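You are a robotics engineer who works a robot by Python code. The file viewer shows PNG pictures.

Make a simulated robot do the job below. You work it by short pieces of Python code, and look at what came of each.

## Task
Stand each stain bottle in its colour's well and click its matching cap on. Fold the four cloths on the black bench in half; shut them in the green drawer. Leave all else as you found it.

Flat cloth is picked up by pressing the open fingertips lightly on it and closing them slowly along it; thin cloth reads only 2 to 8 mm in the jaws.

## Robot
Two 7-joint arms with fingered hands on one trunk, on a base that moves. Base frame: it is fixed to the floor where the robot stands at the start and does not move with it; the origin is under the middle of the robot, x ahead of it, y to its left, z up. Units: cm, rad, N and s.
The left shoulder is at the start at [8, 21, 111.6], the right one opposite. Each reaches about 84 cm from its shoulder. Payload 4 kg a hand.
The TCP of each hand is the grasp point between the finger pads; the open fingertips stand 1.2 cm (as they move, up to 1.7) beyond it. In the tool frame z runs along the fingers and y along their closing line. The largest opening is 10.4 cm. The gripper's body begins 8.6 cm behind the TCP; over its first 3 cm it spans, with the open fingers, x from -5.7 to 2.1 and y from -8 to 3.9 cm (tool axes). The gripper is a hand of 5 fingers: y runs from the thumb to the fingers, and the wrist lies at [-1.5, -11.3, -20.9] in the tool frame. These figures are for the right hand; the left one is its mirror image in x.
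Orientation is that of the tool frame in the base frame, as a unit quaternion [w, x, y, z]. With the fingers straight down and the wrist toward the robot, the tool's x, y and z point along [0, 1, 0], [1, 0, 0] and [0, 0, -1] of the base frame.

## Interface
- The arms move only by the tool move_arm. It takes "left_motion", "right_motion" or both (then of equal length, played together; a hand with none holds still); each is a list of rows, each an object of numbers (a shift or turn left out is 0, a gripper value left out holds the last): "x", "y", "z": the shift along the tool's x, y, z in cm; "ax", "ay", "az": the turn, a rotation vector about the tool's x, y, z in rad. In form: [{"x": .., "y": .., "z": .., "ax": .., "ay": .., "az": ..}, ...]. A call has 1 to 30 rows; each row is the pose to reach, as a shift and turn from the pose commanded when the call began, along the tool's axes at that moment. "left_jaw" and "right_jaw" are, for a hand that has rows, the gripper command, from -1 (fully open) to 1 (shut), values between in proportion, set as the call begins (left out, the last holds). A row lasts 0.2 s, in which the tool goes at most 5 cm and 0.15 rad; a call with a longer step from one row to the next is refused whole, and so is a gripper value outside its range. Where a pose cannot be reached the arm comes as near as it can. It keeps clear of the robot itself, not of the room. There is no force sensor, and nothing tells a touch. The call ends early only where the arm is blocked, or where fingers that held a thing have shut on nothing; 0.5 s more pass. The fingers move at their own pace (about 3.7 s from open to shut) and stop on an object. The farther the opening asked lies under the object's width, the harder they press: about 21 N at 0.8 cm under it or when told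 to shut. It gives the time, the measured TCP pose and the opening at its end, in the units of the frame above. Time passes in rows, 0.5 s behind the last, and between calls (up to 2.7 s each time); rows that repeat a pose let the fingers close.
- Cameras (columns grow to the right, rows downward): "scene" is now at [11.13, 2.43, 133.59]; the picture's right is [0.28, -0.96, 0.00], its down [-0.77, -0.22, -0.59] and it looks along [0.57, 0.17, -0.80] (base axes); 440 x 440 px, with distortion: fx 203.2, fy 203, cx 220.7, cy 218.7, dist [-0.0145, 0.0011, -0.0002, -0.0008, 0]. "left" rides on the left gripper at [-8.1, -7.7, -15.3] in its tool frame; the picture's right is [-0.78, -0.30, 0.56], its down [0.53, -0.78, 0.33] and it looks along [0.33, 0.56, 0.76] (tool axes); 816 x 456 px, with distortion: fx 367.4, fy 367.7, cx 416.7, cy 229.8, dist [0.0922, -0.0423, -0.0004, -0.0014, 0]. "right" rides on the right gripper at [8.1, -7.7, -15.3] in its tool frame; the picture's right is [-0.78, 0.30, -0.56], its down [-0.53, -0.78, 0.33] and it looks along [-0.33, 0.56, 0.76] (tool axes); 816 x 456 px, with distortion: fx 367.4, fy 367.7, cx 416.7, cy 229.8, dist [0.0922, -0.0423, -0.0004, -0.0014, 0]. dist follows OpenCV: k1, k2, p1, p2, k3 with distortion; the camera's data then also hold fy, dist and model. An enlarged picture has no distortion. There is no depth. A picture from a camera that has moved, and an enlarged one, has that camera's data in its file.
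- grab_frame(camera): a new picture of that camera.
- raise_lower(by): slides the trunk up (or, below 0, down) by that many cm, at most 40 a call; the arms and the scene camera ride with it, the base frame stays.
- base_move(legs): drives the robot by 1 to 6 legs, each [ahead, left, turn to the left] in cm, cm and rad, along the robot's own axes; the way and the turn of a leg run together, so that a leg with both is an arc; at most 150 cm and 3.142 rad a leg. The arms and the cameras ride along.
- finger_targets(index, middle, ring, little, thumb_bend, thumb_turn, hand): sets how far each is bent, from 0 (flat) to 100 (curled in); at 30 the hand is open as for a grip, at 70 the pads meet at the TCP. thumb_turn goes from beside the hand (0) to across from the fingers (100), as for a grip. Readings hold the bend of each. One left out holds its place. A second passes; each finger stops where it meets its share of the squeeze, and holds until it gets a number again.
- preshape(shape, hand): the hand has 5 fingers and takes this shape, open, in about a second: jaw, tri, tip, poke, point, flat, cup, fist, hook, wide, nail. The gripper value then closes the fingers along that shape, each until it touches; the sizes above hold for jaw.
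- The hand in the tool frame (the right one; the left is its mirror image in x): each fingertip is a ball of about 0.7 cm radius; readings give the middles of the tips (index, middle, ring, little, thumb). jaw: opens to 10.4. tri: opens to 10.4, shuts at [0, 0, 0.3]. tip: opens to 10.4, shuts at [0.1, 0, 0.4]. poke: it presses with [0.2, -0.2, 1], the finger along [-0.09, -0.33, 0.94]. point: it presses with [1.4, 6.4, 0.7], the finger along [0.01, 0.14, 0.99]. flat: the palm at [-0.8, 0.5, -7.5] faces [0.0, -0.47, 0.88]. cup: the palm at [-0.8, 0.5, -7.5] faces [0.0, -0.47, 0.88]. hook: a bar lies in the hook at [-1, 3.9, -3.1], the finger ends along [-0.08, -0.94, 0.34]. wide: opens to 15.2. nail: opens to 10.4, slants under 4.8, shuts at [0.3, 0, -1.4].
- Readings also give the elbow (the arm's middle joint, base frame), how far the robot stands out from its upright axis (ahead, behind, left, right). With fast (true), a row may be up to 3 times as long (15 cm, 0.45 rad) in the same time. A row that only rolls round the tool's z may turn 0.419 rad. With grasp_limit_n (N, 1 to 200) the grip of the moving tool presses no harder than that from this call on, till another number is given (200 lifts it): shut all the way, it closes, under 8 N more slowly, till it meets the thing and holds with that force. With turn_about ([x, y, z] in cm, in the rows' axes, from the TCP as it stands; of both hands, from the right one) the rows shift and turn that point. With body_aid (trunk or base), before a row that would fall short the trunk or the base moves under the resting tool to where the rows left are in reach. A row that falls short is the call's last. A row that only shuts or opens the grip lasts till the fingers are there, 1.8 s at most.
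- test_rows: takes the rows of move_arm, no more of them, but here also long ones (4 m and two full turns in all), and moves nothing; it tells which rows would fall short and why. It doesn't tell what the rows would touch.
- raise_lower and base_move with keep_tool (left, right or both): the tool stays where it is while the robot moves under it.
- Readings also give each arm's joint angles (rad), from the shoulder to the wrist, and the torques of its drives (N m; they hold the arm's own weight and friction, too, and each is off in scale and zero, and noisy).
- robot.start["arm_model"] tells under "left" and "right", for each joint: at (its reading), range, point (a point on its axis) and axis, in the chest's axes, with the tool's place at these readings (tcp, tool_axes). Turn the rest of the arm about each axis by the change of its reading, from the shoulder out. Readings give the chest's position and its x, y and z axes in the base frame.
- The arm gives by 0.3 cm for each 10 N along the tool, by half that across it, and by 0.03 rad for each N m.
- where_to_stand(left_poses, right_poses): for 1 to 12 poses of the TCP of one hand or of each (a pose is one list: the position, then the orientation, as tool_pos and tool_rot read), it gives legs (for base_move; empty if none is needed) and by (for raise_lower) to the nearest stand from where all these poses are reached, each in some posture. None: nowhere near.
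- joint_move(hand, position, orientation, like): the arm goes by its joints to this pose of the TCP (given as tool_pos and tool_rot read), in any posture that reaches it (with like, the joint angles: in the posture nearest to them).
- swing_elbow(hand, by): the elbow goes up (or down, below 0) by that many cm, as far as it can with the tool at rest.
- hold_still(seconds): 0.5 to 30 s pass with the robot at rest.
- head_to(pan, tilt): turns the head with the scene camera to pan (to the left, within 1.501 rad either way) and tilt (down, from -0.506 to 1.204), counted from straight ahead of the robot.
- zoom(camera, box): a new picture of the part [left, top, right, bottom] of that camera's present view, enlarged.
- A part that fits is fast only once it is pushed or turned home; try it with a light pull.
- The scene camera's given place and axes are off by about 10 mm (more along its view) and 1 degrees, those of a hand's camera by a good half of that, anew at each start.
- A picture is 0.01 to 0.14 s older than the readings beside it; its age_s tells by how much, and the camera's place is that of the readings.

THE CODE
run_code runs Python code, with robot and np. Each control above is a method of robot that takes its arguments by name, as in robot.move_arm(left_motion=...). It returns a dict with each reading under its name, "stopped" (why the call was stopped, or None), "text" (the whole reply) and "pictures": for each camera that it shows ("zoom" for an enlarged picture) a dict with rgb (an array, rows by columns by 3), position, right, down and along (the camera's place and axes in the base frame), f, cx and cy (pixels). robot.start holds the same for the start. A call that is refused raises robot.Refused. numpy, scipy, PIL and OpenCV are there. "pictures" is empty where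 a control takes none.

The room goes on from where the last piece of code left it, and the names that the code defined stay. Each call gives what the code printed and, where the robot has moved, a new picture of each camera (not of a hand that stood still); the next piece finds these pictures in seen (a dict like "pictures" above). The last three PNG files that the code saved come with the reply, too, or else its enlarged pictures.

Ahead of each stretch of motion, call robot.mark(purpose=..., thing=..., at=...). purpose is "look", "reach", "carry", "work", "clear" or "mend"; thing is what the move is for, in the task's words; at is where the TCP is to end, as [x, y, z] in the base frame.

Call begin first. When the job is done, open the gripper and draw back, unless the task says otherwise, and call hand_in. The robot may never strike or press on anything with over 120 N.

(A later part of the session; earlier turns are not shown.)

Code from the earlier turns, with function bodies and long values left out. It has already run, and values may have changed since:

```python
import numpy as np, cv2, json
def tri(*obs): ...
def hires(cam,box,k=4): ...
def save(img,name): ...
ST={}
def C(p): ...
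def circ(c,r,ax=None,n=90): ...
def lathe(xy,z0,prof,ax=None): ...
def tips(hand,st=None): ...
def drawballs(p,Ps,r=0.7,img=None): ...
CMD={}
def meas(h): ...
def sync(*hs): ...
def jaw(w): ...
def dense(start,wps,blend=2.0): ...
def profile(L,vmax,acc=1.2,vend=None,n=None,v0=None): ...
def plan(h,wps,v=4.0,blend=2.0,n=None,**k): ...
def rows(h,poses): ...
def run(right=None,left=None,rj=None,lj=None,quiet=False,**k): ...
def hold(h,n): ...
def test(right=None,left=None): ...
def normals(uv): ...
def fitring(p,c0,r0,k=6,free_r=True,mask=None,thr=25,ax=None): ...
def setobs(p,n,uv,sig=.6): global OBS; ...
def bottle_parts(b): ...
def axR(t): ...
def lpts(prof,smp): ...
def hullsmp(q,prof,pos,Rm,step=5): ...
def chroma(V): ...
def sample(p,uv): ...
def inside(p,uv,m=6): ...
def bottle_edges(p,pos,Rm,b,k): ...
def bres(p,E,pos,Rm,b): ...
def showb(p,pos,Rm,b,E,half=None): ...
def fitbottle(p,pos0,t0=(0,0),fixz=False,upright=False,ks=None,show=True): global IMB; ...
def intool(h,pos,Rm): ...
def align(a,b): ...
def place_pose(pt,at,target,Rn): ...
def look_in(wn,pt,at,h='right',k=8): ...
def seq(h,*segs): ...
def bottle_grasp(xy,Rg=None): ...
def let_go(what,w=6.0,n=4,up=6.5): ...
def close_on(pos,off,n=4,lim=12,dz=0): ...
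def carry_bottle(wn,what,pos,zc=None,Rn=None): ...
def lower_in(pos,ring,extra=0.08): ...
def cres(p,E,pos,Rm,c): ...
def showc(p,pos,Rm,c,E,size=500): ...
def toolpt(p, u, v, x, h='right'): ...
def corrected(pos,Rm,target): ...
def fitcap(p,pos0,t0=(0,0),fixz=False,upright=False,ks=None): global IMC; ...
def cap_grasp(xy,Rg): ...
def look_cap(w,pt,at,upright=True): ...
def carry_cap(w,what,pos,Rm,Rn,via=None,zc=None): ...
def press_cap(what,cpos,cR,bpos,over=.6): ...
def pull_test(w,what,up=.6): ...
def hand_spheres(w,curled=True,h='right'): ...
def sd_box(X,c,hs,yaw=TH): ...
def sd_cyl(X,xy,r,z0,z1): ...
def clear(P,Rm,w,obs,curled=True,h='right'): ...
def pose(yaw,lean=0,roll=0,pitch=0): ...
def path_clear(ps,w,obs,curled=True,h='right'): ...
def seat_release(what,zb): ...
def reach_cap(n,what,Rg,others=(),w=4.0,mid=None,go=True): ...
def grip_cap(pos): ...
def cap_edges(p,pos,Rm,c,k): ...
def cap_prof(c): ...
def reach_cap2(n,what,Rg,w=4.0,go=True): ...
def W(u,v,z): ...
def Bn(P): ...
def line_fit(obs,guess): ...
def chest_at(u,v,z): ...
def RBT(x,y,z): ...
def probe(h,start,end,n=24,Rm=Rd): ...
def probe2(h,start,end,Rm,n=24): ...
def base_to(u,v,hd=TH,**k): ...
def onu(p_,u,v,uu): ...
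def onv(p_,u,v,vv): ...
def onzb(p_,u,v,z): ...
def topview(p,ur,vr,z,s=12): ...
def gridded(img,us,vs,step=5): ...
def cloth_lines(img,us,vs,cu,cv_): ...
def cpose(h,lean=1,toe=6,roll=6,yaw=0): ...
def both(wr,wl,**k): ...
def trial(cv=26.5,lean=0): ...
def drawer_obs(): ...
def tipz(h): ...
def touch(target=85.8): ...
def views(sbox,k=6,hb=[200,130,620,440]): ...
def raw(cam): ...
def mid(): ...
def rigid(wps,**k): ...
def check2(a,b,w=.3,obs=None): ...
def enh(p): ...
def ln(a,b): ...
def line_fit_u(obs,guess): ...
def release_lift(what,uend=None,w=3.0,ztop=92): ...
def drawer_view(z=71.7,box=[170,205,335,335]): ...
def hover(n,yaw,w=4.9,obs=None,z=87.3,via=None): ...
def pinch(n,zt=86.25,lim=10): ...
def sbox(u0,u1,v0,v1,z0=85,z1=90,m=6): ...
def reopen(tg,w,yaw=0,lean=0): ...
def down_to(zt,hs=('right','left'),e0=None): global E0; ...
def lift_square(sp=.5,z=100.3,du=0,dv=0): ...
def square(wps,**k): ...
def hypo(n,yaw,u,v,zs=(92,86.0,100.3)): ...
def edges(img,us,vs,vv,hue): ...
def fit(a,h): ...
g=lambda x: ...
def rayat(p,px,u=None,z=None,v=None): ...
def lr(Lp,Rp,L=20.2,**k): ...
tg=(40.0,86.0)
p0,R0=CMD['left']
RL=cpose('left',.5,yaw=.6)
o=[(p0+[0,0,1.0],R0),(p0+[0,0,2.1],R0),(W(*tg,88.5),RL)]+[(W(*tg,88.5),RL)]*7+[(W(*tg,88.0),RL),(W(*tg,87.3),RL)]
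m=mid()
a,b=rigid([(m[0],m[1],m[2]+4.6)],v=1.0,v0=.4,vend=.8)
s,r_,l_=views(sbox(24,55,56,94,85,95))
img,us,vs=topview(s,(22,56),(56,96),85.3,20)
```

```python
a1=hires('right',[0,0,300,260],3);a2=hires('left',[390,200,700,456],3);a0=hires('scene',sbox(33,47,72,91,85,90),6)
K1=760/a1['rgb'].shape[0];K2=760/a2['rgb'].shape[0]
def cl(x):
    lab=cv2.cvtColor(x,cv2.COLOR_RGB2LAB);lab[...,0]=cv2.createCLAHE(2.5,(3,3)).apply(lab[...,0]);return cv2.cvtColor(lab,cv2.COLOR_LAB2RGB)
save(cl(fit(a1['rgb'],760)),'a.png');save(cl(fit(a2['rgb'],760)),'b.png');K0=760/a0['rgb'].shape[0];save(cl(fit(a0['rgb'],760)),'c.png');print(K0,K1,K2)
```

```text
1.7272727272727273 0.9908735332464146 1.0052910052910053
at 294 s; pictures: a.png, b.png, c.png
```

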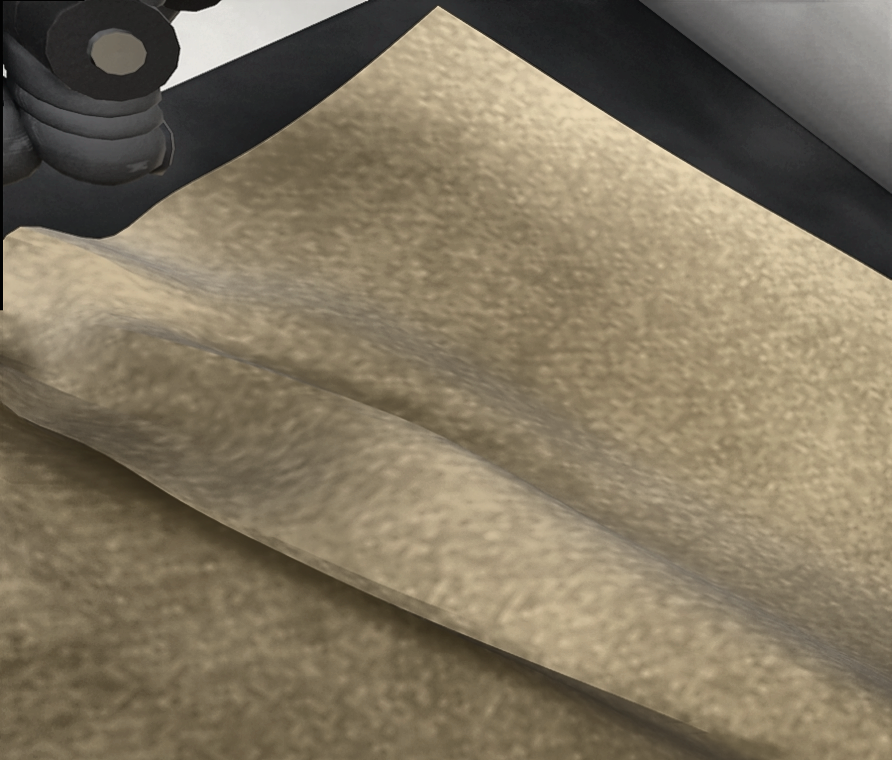

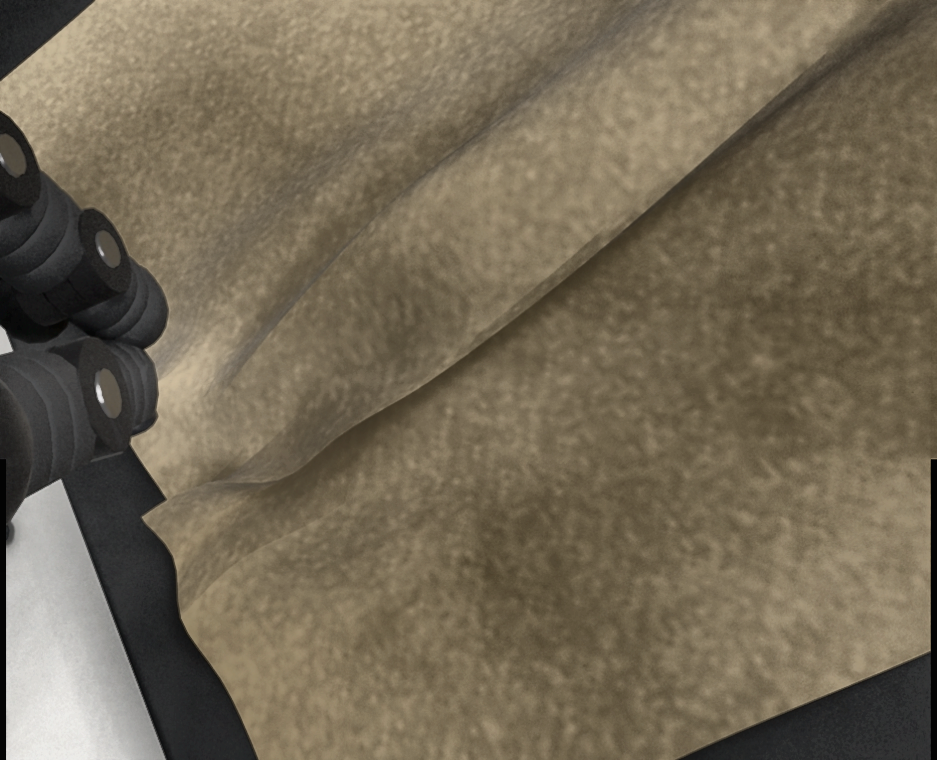

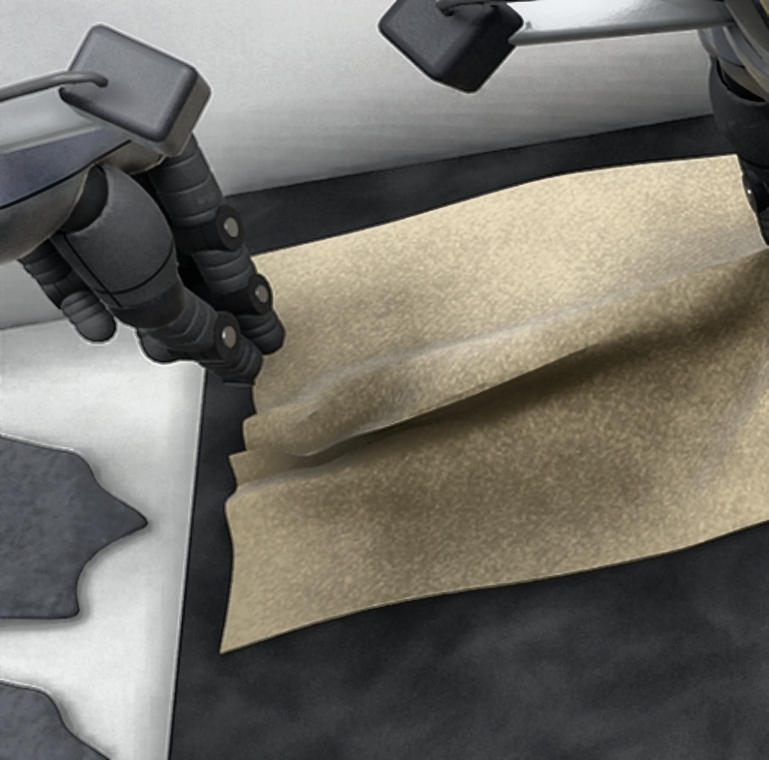

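```python
from scipy import ndimage as ndi
A1=hires('right',[0,0,330,300],4);A2=hires('left',[380,130,740,456],4);A0=hires('scene',sbox(31,50,68,91,85,92),6)
def sweep(cams,ur,vr,zs,sp=12,win=7):
    sc_=[]
    for z in zs:
        ims=[]
        for p in cams:
            gr=dict(p,rgb=cv2.GaussianBlur(p['rgb'].astype(np.float32).mean(2),(0,0),1.0))
            im,us,vs=topview(gr,ur,vr,z,sp);im=np.log(np.maximum(im,5));im=im-ndi.gaussian_filter(im,2.5);ims.append(im)
        t=0
        for i in range(len(ims)):
            for j in range(i):
                f=lambda x:ndi.gaussian_filter(x,win/2)
                t=t+f(ims[i]*ims[j])/np.sqrt(f(ims[i]**2)*f(ims[j]**2)+1e-12)
        sc_.append(t)
    sc_=np.array(sc_);return zs[sc_.argmax(0)],sc_.max(0),us,vs
zs=np.arange(85.0,91,.08)
Hh,Q,us,vs=sweep([A1,A2,A0],(32,48),(72,90),zs)
im=cv2.applyColorMap(((Hh-85)/6*255).astype(np.uint8),cv2.COLORMAP_TURBO)[...,::-1].copy();im[Q<.9]=0
save(cv2.resize(im,None,fx=4,fy=4,interpolation=cv2.INTER_NEAREST),'a.png')
for v in(76,79,81,83,84.5,86,87.3):
    j=np.argmin(abs(vs-v));print(v,' '.join(f"{Hh[np.argmin(abs(us-u)),j]-85.3:4.1f}" if Q[np.argmin(abs(us-u)),j]>.9 else '  . ' for u in np.arange(35,45.1,.5)))
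print('u ',' '.join(f'{u:4.1f}' for u in np.arange(35,45.1,.5)))
P,e=tri((C(a0),229/K0,456/K0),(C(a2),142/K2,518/K2));print(Bn(P),e)
```

```text
76   .    .    .    .    .   3.5  3.5  3.6   .    .    .    .    .    .    .    .    .    .    .    .    . 
79   .    .    .    .   2.9  2.9  2.9  2.9  3.0  3.3  3.1  3.1   .    .   1.1   .    .    .    .    .    . 
81   .    .    .    .   2.2  2.5  2.5   .    .    .   3.1   .    .   1.3  1.1   .    .    .    .    .    . 
83  0.0  0.0   .    .   2.1  2.2  2.2 -0.3   .    .    .    .   0.7  0.5   .    .    .    .    .    .  -0.1
84.5   .    .    .    .    .    .    .   0.7  4.7  0.2  2.2  5.2   .   3.4  3.1  3.1   .    .    .  -0.2   . 
86   .    .    .    .    .    .   1.0  0.8  0.8   .    .    .    .    .    .    .    .    .   2.3  2.2  2.0
87.3  0.1  0.8  0.8   .    .    .    .    .    .    .    .    .    .    .    .    .    .    .    .    .    . 
u  35.0 35.5 36.0 36.5 37.0 37.5 38.0 38.5 39.0 39.5 40.0 40.5 41.0 41.5 42.0 42.5 43.0 43.5 44.0 44.5 45.0
[38.1  87.77 86.84] [0.02 0.02]
at 294 s; pictures: a.png
```

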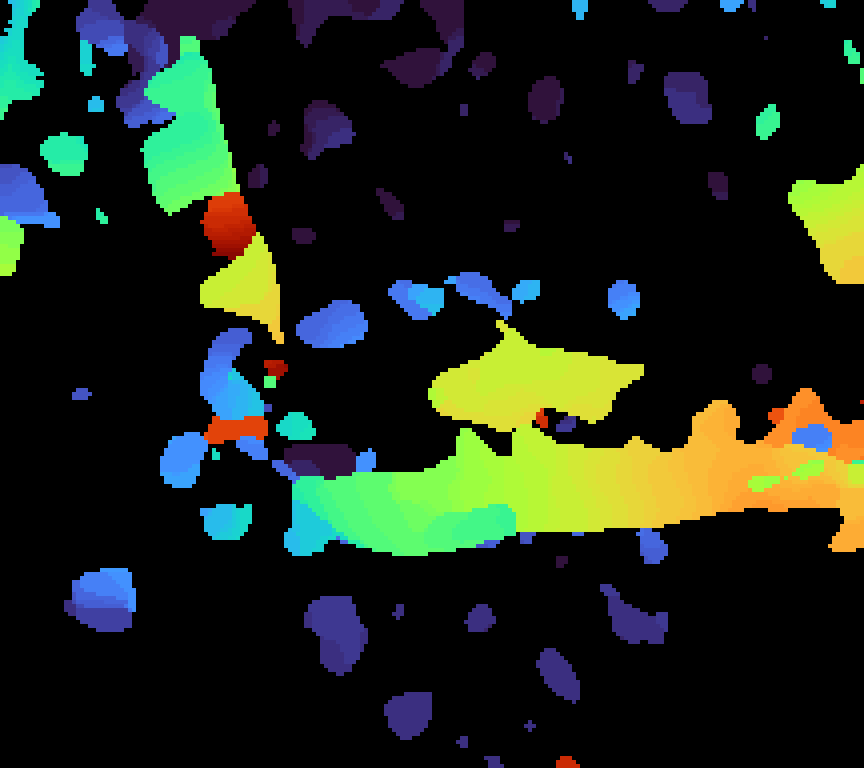

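```python
sync()
tg=(39.2,84.3)
robot.mark(purpose='mend',thing='tan cloth (slipped from the left pinch, grip its ridge again)',at=W(*tg,86.5).tolist())
RL=cpose('left',.5,yaw=.6)
o=plan('left',[(W(*tg,90.3),RL)],n=7,v=1)+[]
sv=CMD['left'];CMD['left']=o[-1];o+=plan('left',[(W(*tg,86.45),RL)],v=1.0,v0=.5,vend=.4);CMD['left']=sv
print(robot.test_rows(left_motion=rows('left',o))['text'].split('\n')[0],len(o))
run(None,o,lj=jaw(5.6));print(Bn(tips('left')))
s,r_,l_=views(sbox(24,55,56,94,85,95))
a1=hires('right',[0,0,300,260],3);save(cl(fit(a1['rgb'],760)),'c.png')
```

```text
every row is in reach 12
left err [ 0.04 -0.04  0.04] [-0.07 -0.08  0.07] rows 12
t 297.3 stopped None base [16.73, 48.11, 0.065] chest [17.45, 48.16, 122.51]
left [83.52, 76.53, 86.49] [0.044, 0.715, 0.697, -0.03] w 5.54 bend [49.0, 49.0, 48.0, 49.0, 49.0, 100.0] 
  tips [[-0.62, 3.48, 0.38], [1.1, 3.53, 0.4], [2.67, 3.59, 0.04], [4.23, 3.73, -1.16], [0.0, -3.55, 0.32]] 
  q [0.656, 1.349, -1.805, 0.965, 1.374, -0.585, 0.384] elbow [44.6, 90.2, 116.4] tau [-0.02, 16.86, 4.65, 0.78, -0.17, 0.79, 0.05]
[[42.65 83.28 86.25]
 [42.86 84.98 86.05]
 [43.06 86.57 86.25]
 [43.33 88.23 87.28]
 [35.71 84.55 86.1 ]]
at 297 s; pictures: scene, left, b.png, a.png, c.png
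```

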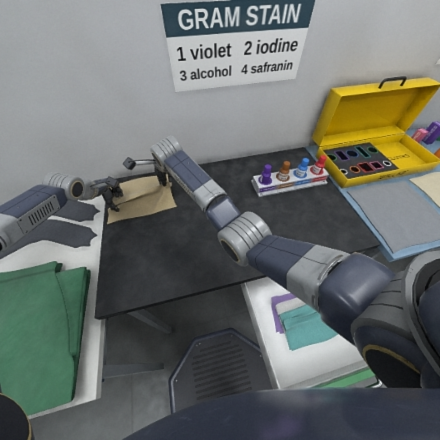

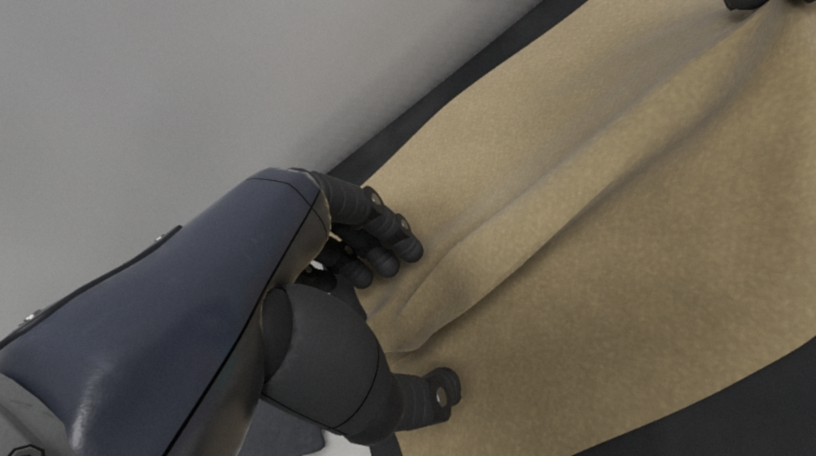

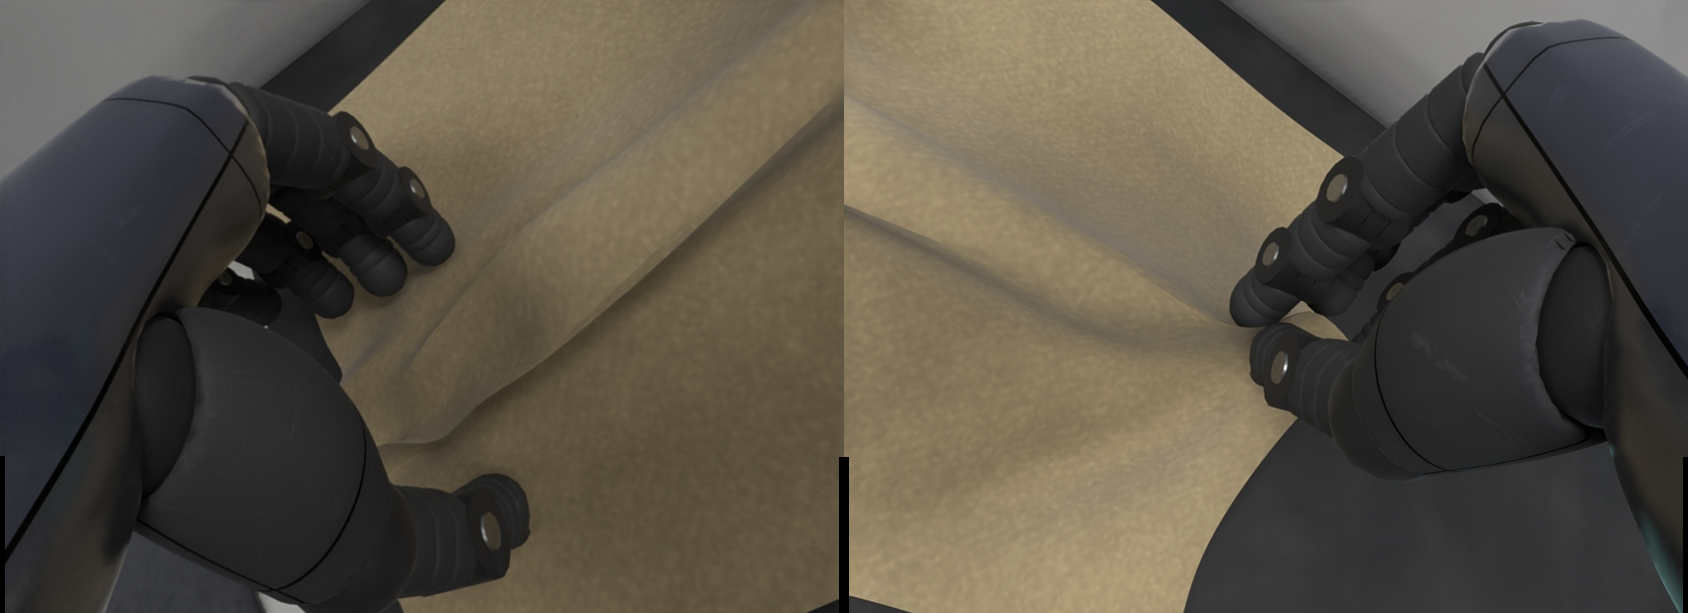

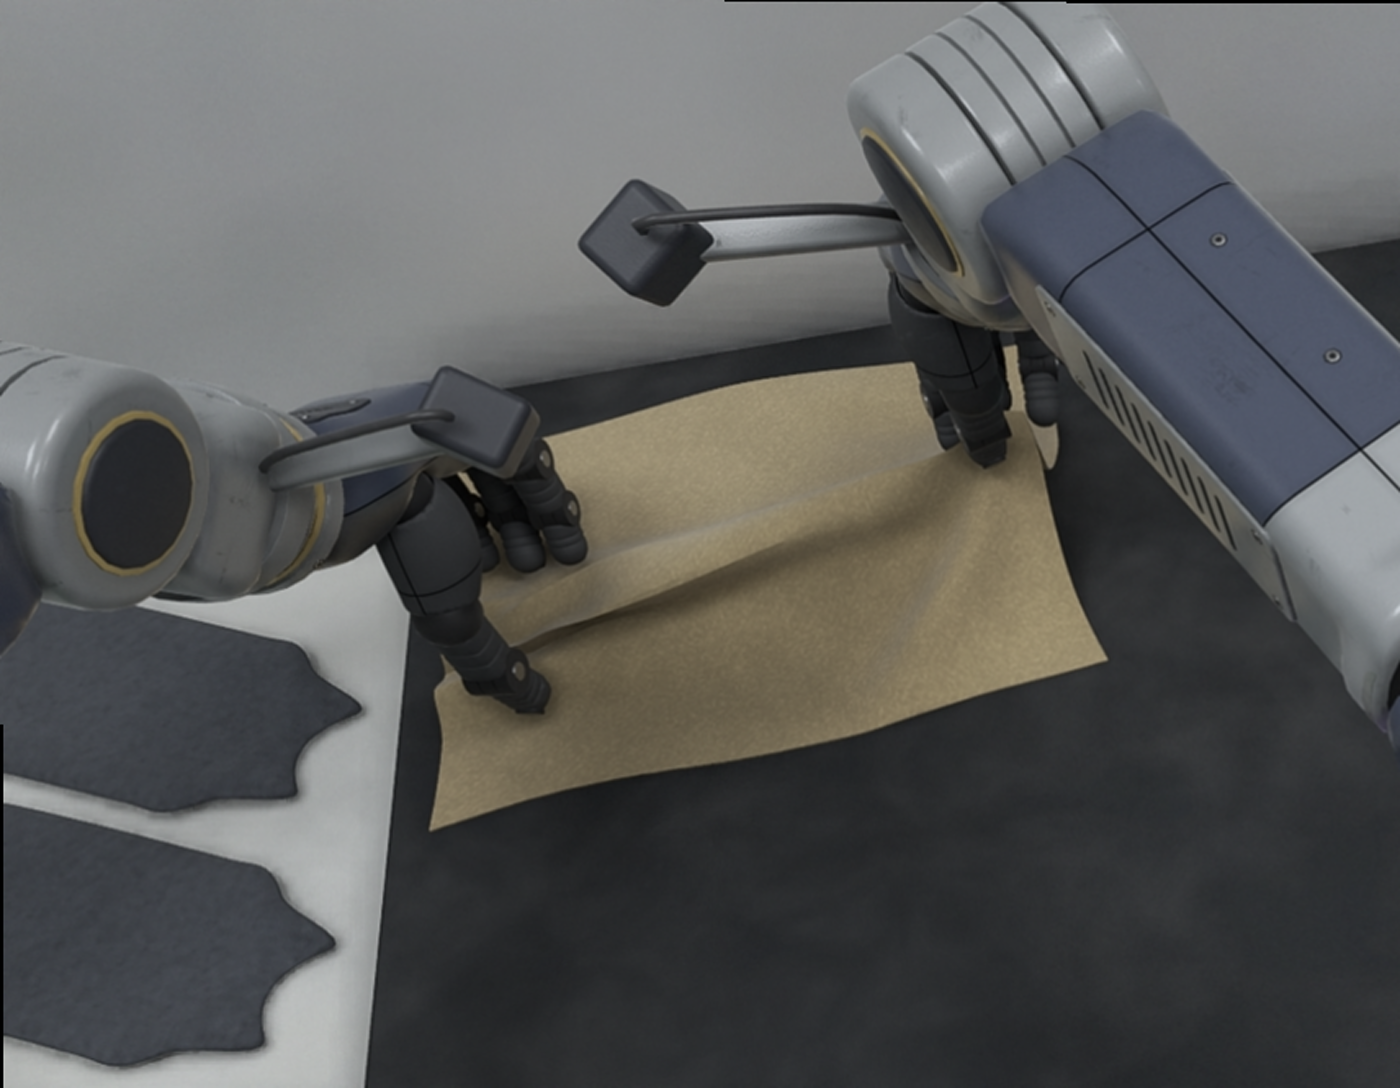

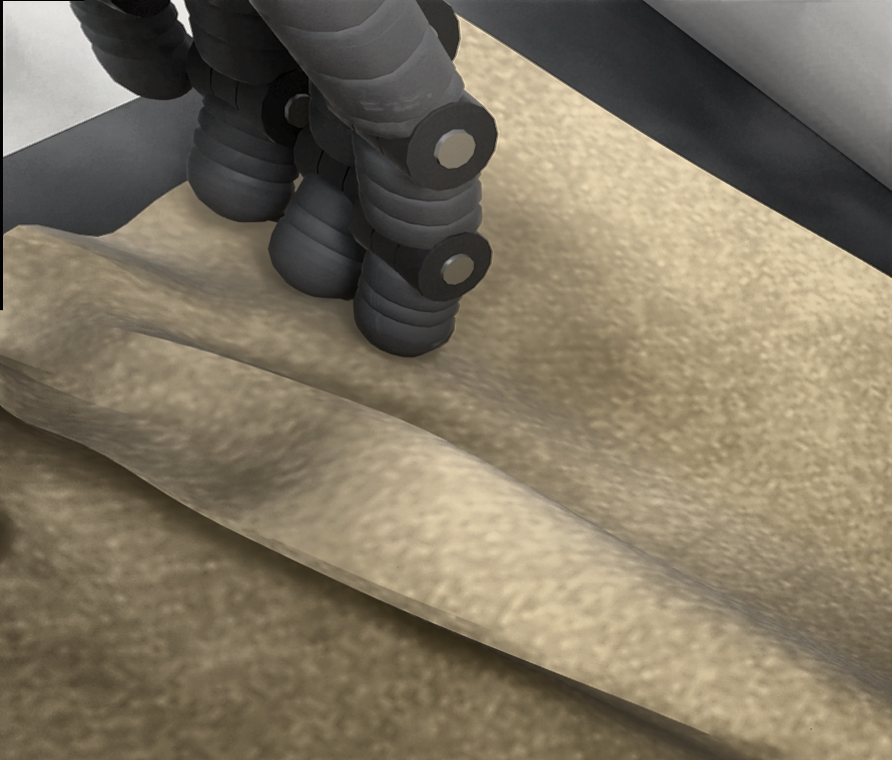

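```python
run(None,hold('left',11),lj=1,grasp_limit_n=12)
s,r_,l_=views(sbox(24,55,56,94,85,95))
a1=hires('right',[0,0,300,260],3);save(cl(fit(a1['rgb'],760)),'c.png')
```

```text
left err [-0.04  0.    0.03] [-0.07 -0.08  0.07] rows 11
t 302.0 stopped None base [16.73, 48.11, 0.065] chest [17.45, 48.16, 122.51]
left [83.44, 76.57, 86.48] [0.044, 0.715, 0.697, -0.03] w 0.0 bend [69.0, 71.0, 72.0, 72.0, 70.0, 100.0] 
  tips [[-0.56, 0.31, 0.43], [1.14, 0.34, 0.46], [2.78, -0.03, 0.09], [4.34, 0.23, -1.2], [0.06, -1.02, 0.53]] 
  q [0.66, 1.349, -1.806, 0.969, 1.37, -0.585, 0.386] elbow [44.5, 90.3, 116.4] tau [0.19, 16.35, 4.59, 0.43, -0.18, 0.78, -0.02]
at 302 s; pictures: scene, left, b.png, a.png, c.png
```

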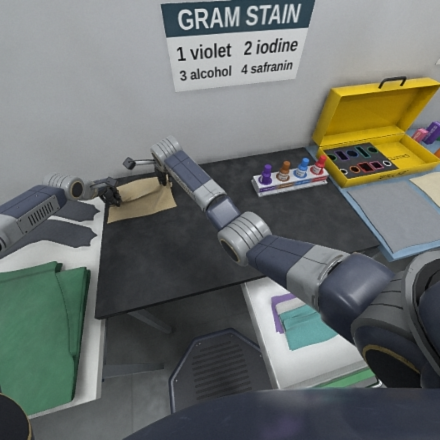

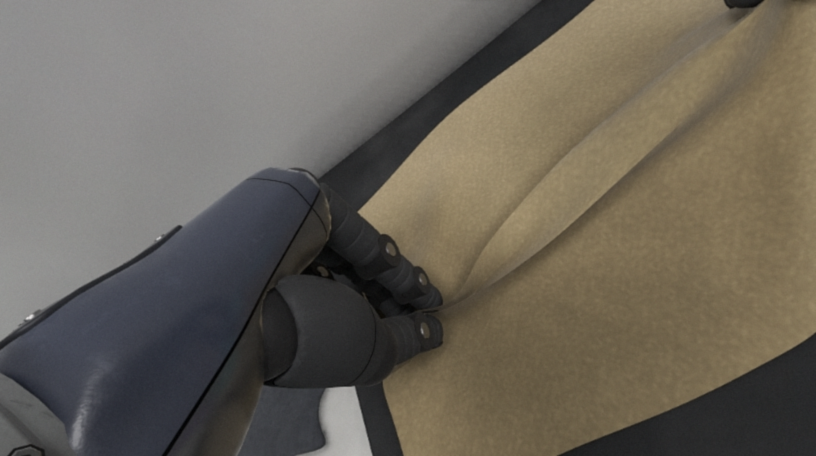

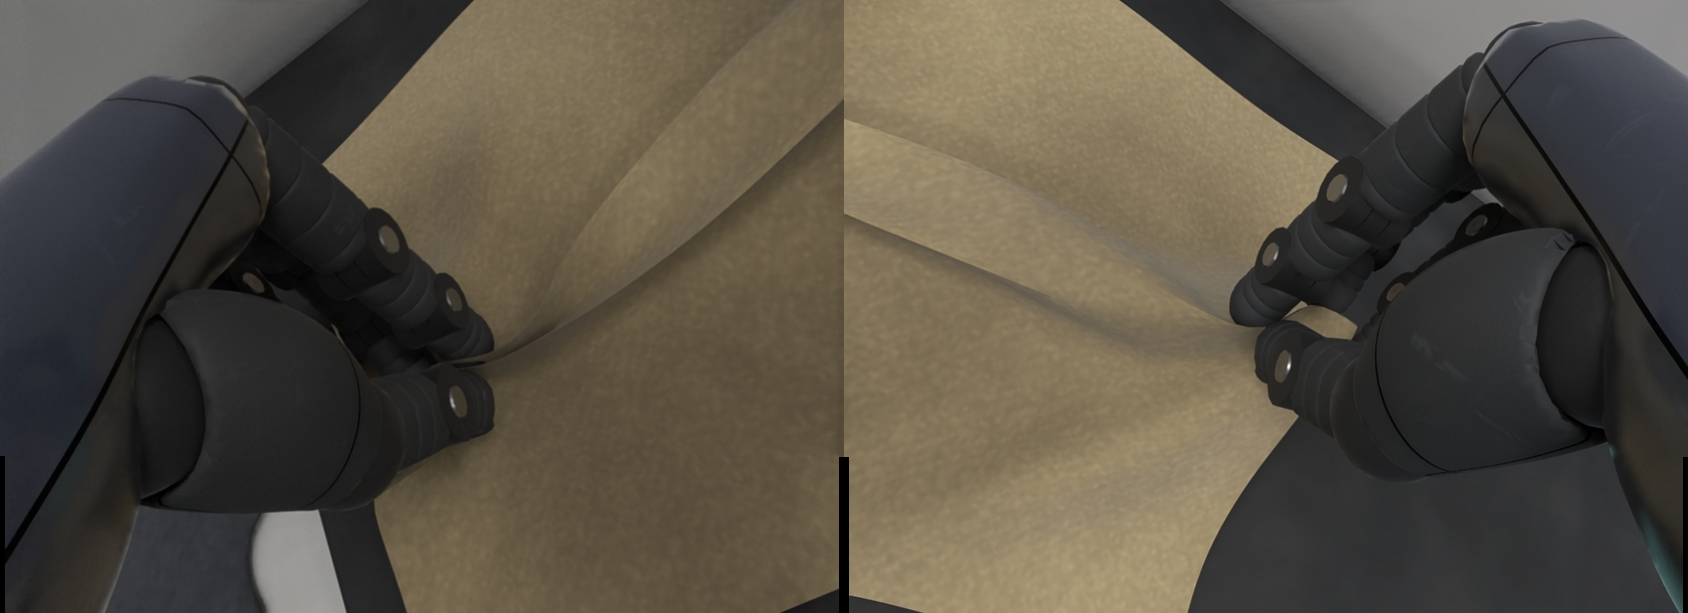

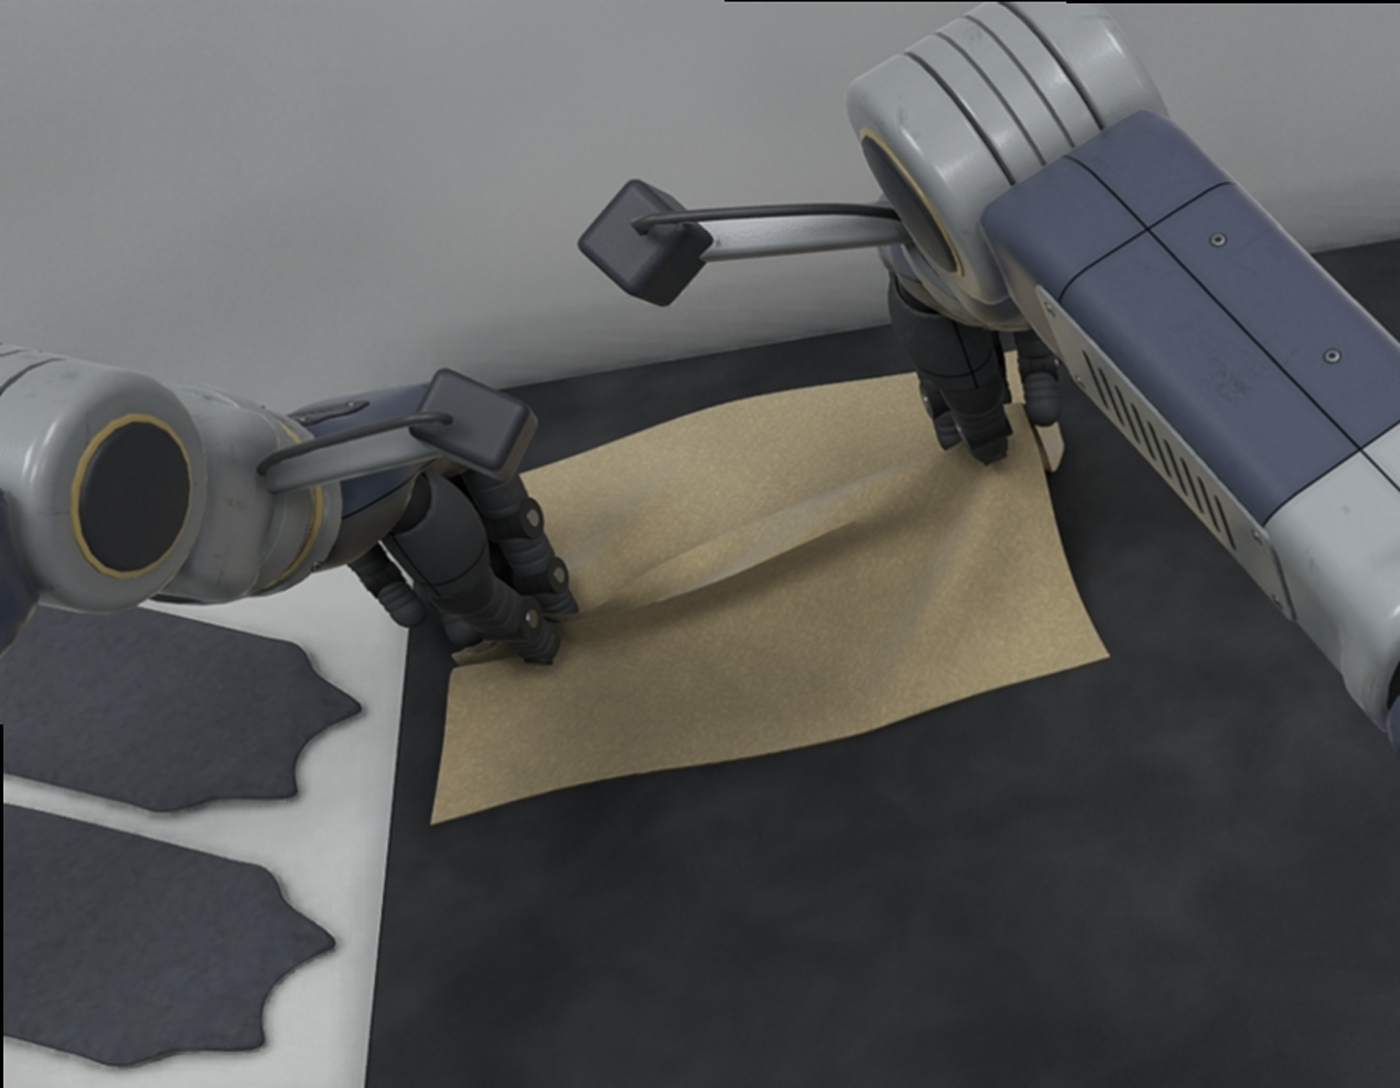

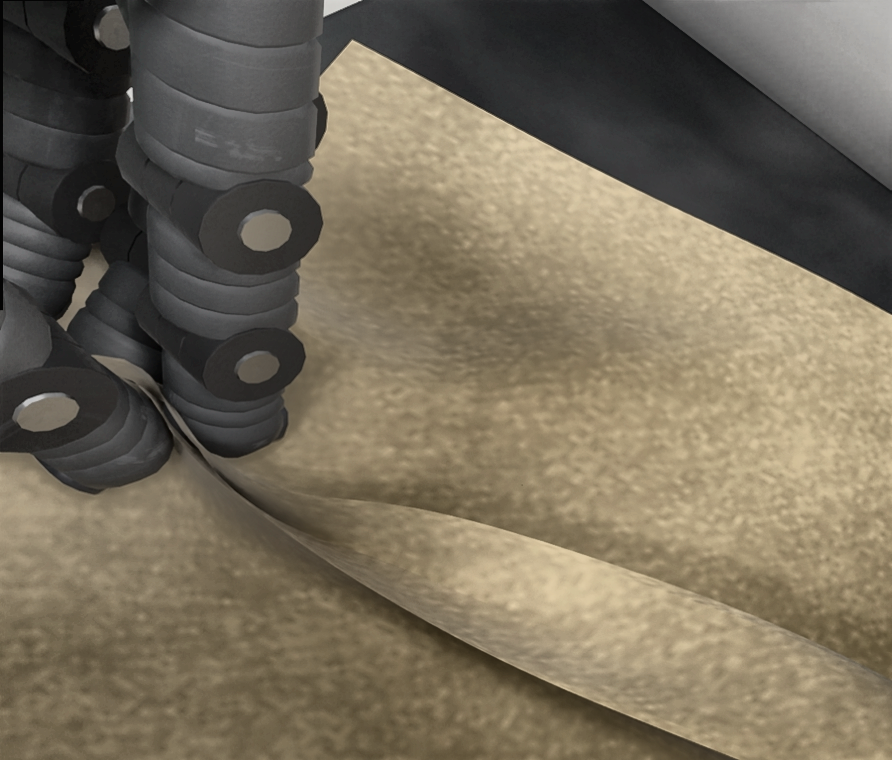

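```python
robot.mark(purpose='work',thing='tan cloth (lift its middle line so that it folds in half)',at=W(40,84.7,100.3).tolist())
o=plan('left',[(W(39.9,84.65,90.8),RL)],v=1.0,v0=.4,vend=.7)
run(None,o)
s,r_,l_=views(sbox(24,55,56,94,85,95))
a1=hires('right',[0,0,300,260],3);save(cl(fit(a1['rgb'],760)),'c.png')
```

```text
left err [ 0.   -0.01  0.12] [ 0.01 -0.17  0.08] rows 5
t 303.5 stopped None base [16.73, 48.11, 0.065] chest [17.44, 48.16, 122.51]
left [84.16, 76.96, 90.92] [0.044, 0.715, 0.697, -0.029] w 0.0 bend [69.0, 71.0, 72.0, 72.0, 70.0, 100.0] 
  tips [[-0.56, 0.31, 0.43], [1.14, 0.34, 0.46], [2.78, -0.03, 0.09], [4.34, 0.23, -1.2], [0.05, -1.02, 0.46]] 
  q [0.672, 1.417, -1.744, 0.995, 1.408, -0.672, 0.36] elbow [44.5, 90.7, 118.3] tau [-0.32, 16.29, 5.18, 0.15, -0.03, 0.73, -0.03]
at 304 s; pictures: scene, left, b.png, a.png, c.png
```

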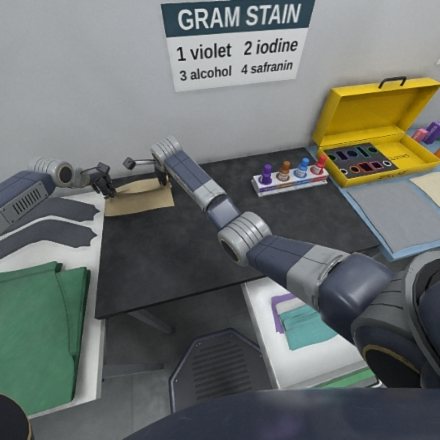

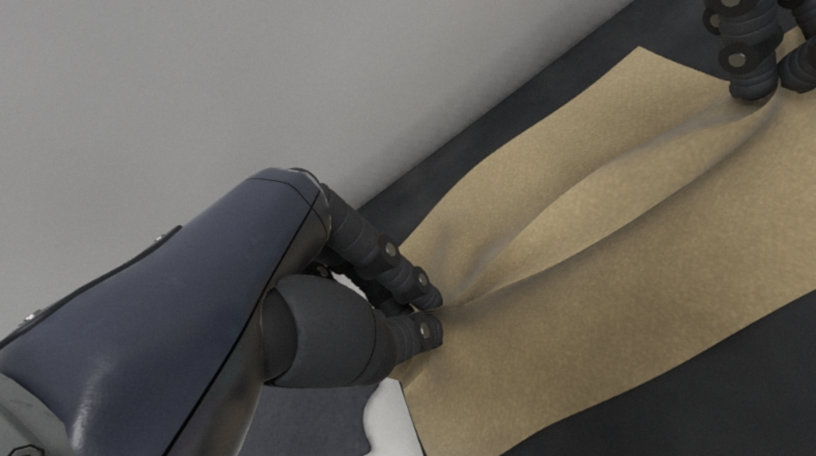

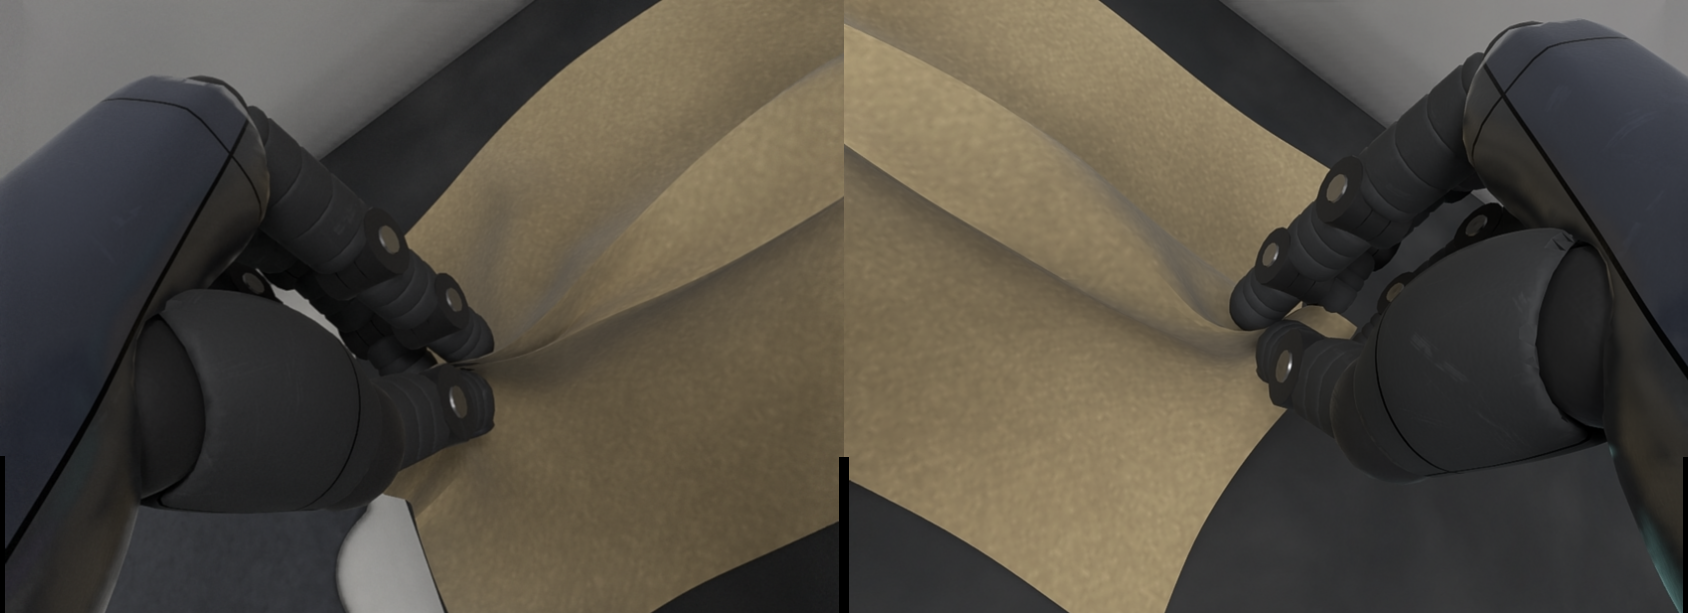

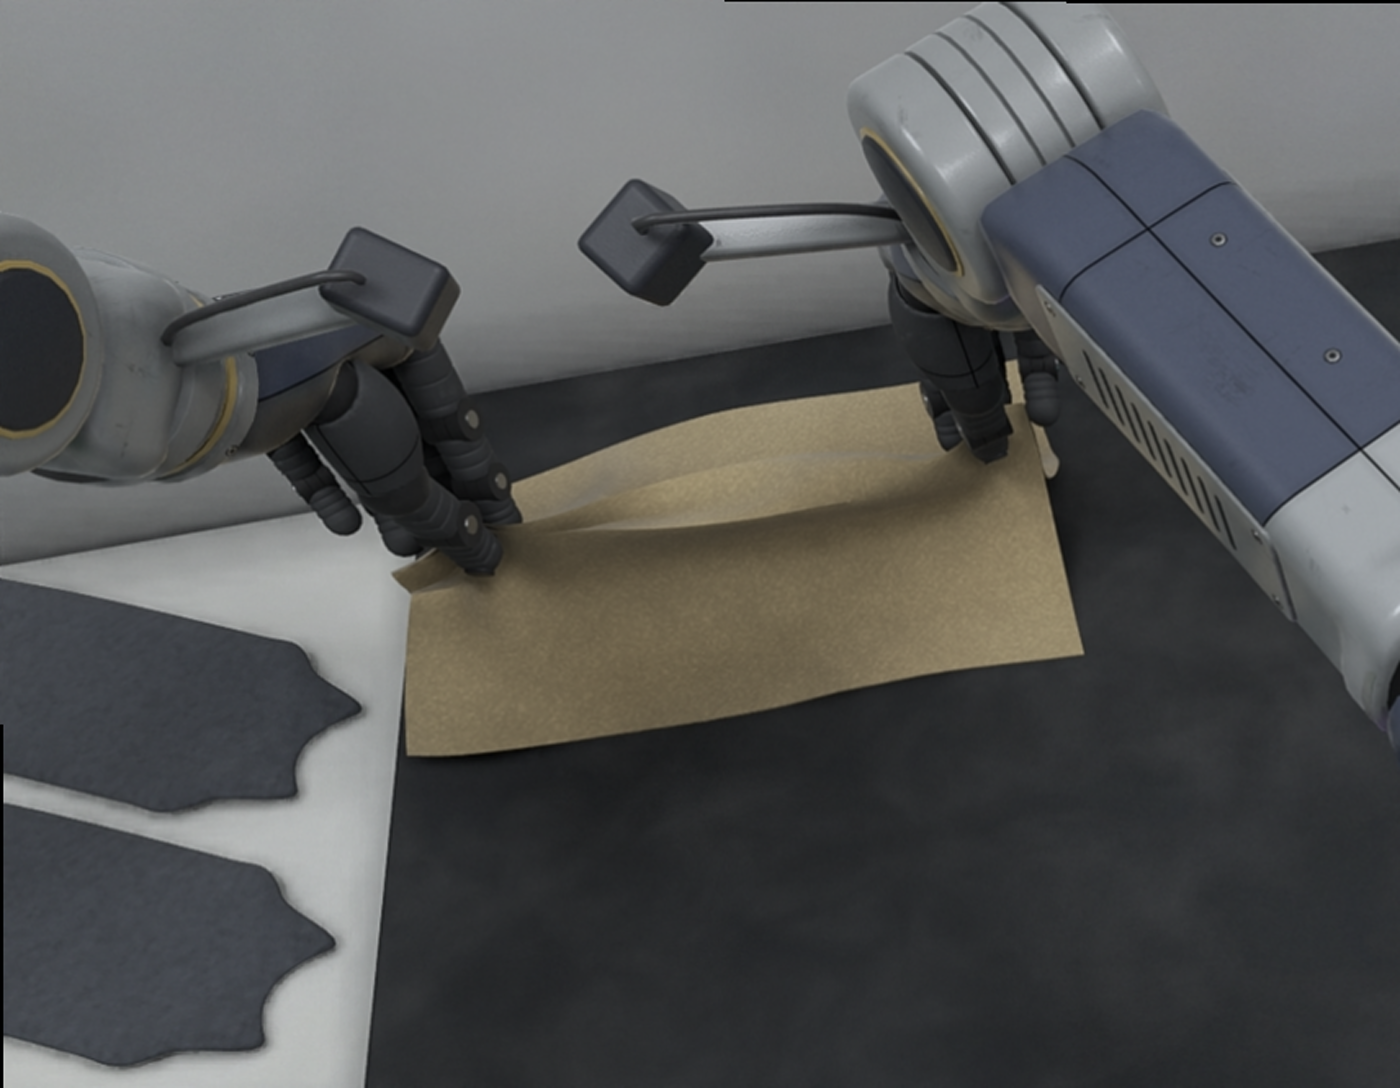

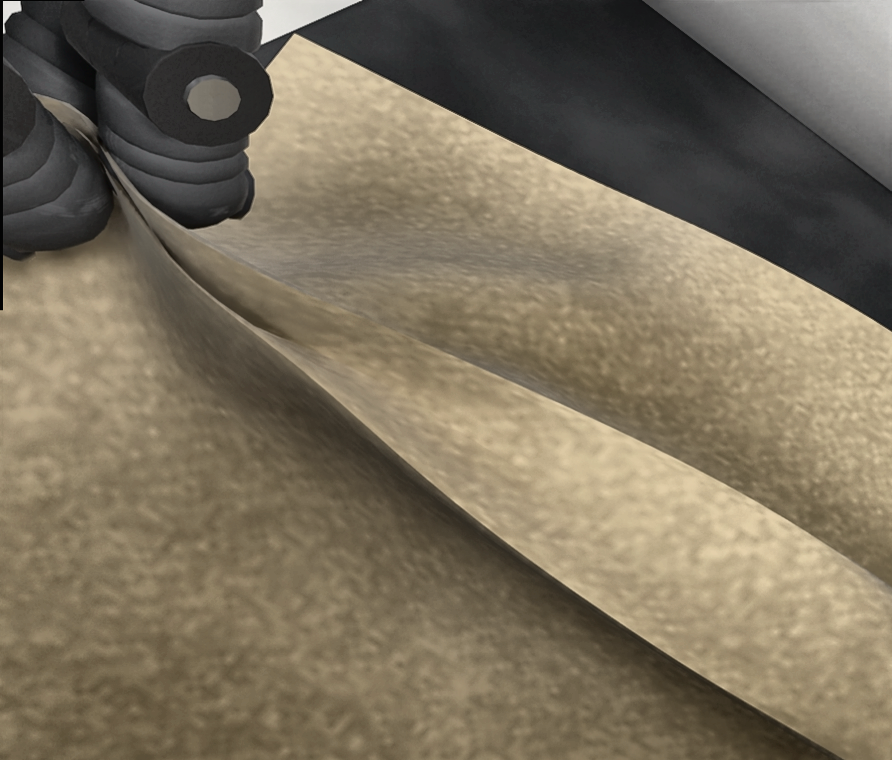

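```python
print(ST['right_gripper_width'],ST['right_bend'])
lift_square(.1,100.3,du=-.3)
s,r_,l_=views(sbox(30,50,58,94,85,104),hb=[60,60,620,456]);sc=min(2.5,1400/s['rgb'].shape[1]);print(sc)
```

```text
0.65 [70.0, 64.0, 71.0, 61.0, 68.0, 100.0]
{} {}
every row is in reach 7
right err [-0.   -0.06 -0.01] [0.24 0.04 0.26] rows 7
left err [-0.06  0.    0.07] [ 0.06 -0.04  0.16] rows 7
t 306.1 stopped None base [16.73, 48.11, 0.065] chest [17.45, 48.16, 121.99]
right [85.38, 58.63, 100.29] [-0.038, 0.641, 0.766, 0.039] w 0.65 bend [70.0, 64.0, 71.0, 61.0, 68.0, 100.0] 
  tips [[0.69, 0.36, 0.41], [-1.13, 1.73, 0.18], [-2.76, 0.5, 0.09], [-4.15, 2.23, -1.15], [-0.48, -0.52, 0.12]] 
  q [-0.389, 1.173, -0.094, 0.764, -0.037, -1.278, 0.374] elbow [50.6, 39.0, 108.5] tau [0.85, 17.32, 0.65, 5.25, -0.27, 0.76, -0.02]
left [84.07, 77.02, 100.37] [0.04, 0.718, 0.694, -0.033] w 0.0 bend [69.0, 71.0, 72.0, 72.0, 70.0, 100.0] 
  tips [[-0.56, 0.31, 0.43], [1.14, 0.34, 0.46], [2.78, -0.03, 0.09], [4.34, 0.23, -1.2], [0.05, -1.02, 0.46]] 
  q [0.698, 1.609, -1.67, 1.059, 1.543, -0.841, 0.342] elbow [44.1, 91.5, 123.3] tau [0.19, 16.39, 5.2, -0.48, -0.18, 0.83, 0.0]
1.5250544662309369
at 306 s; pictures: scene, right, left, a.png
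```

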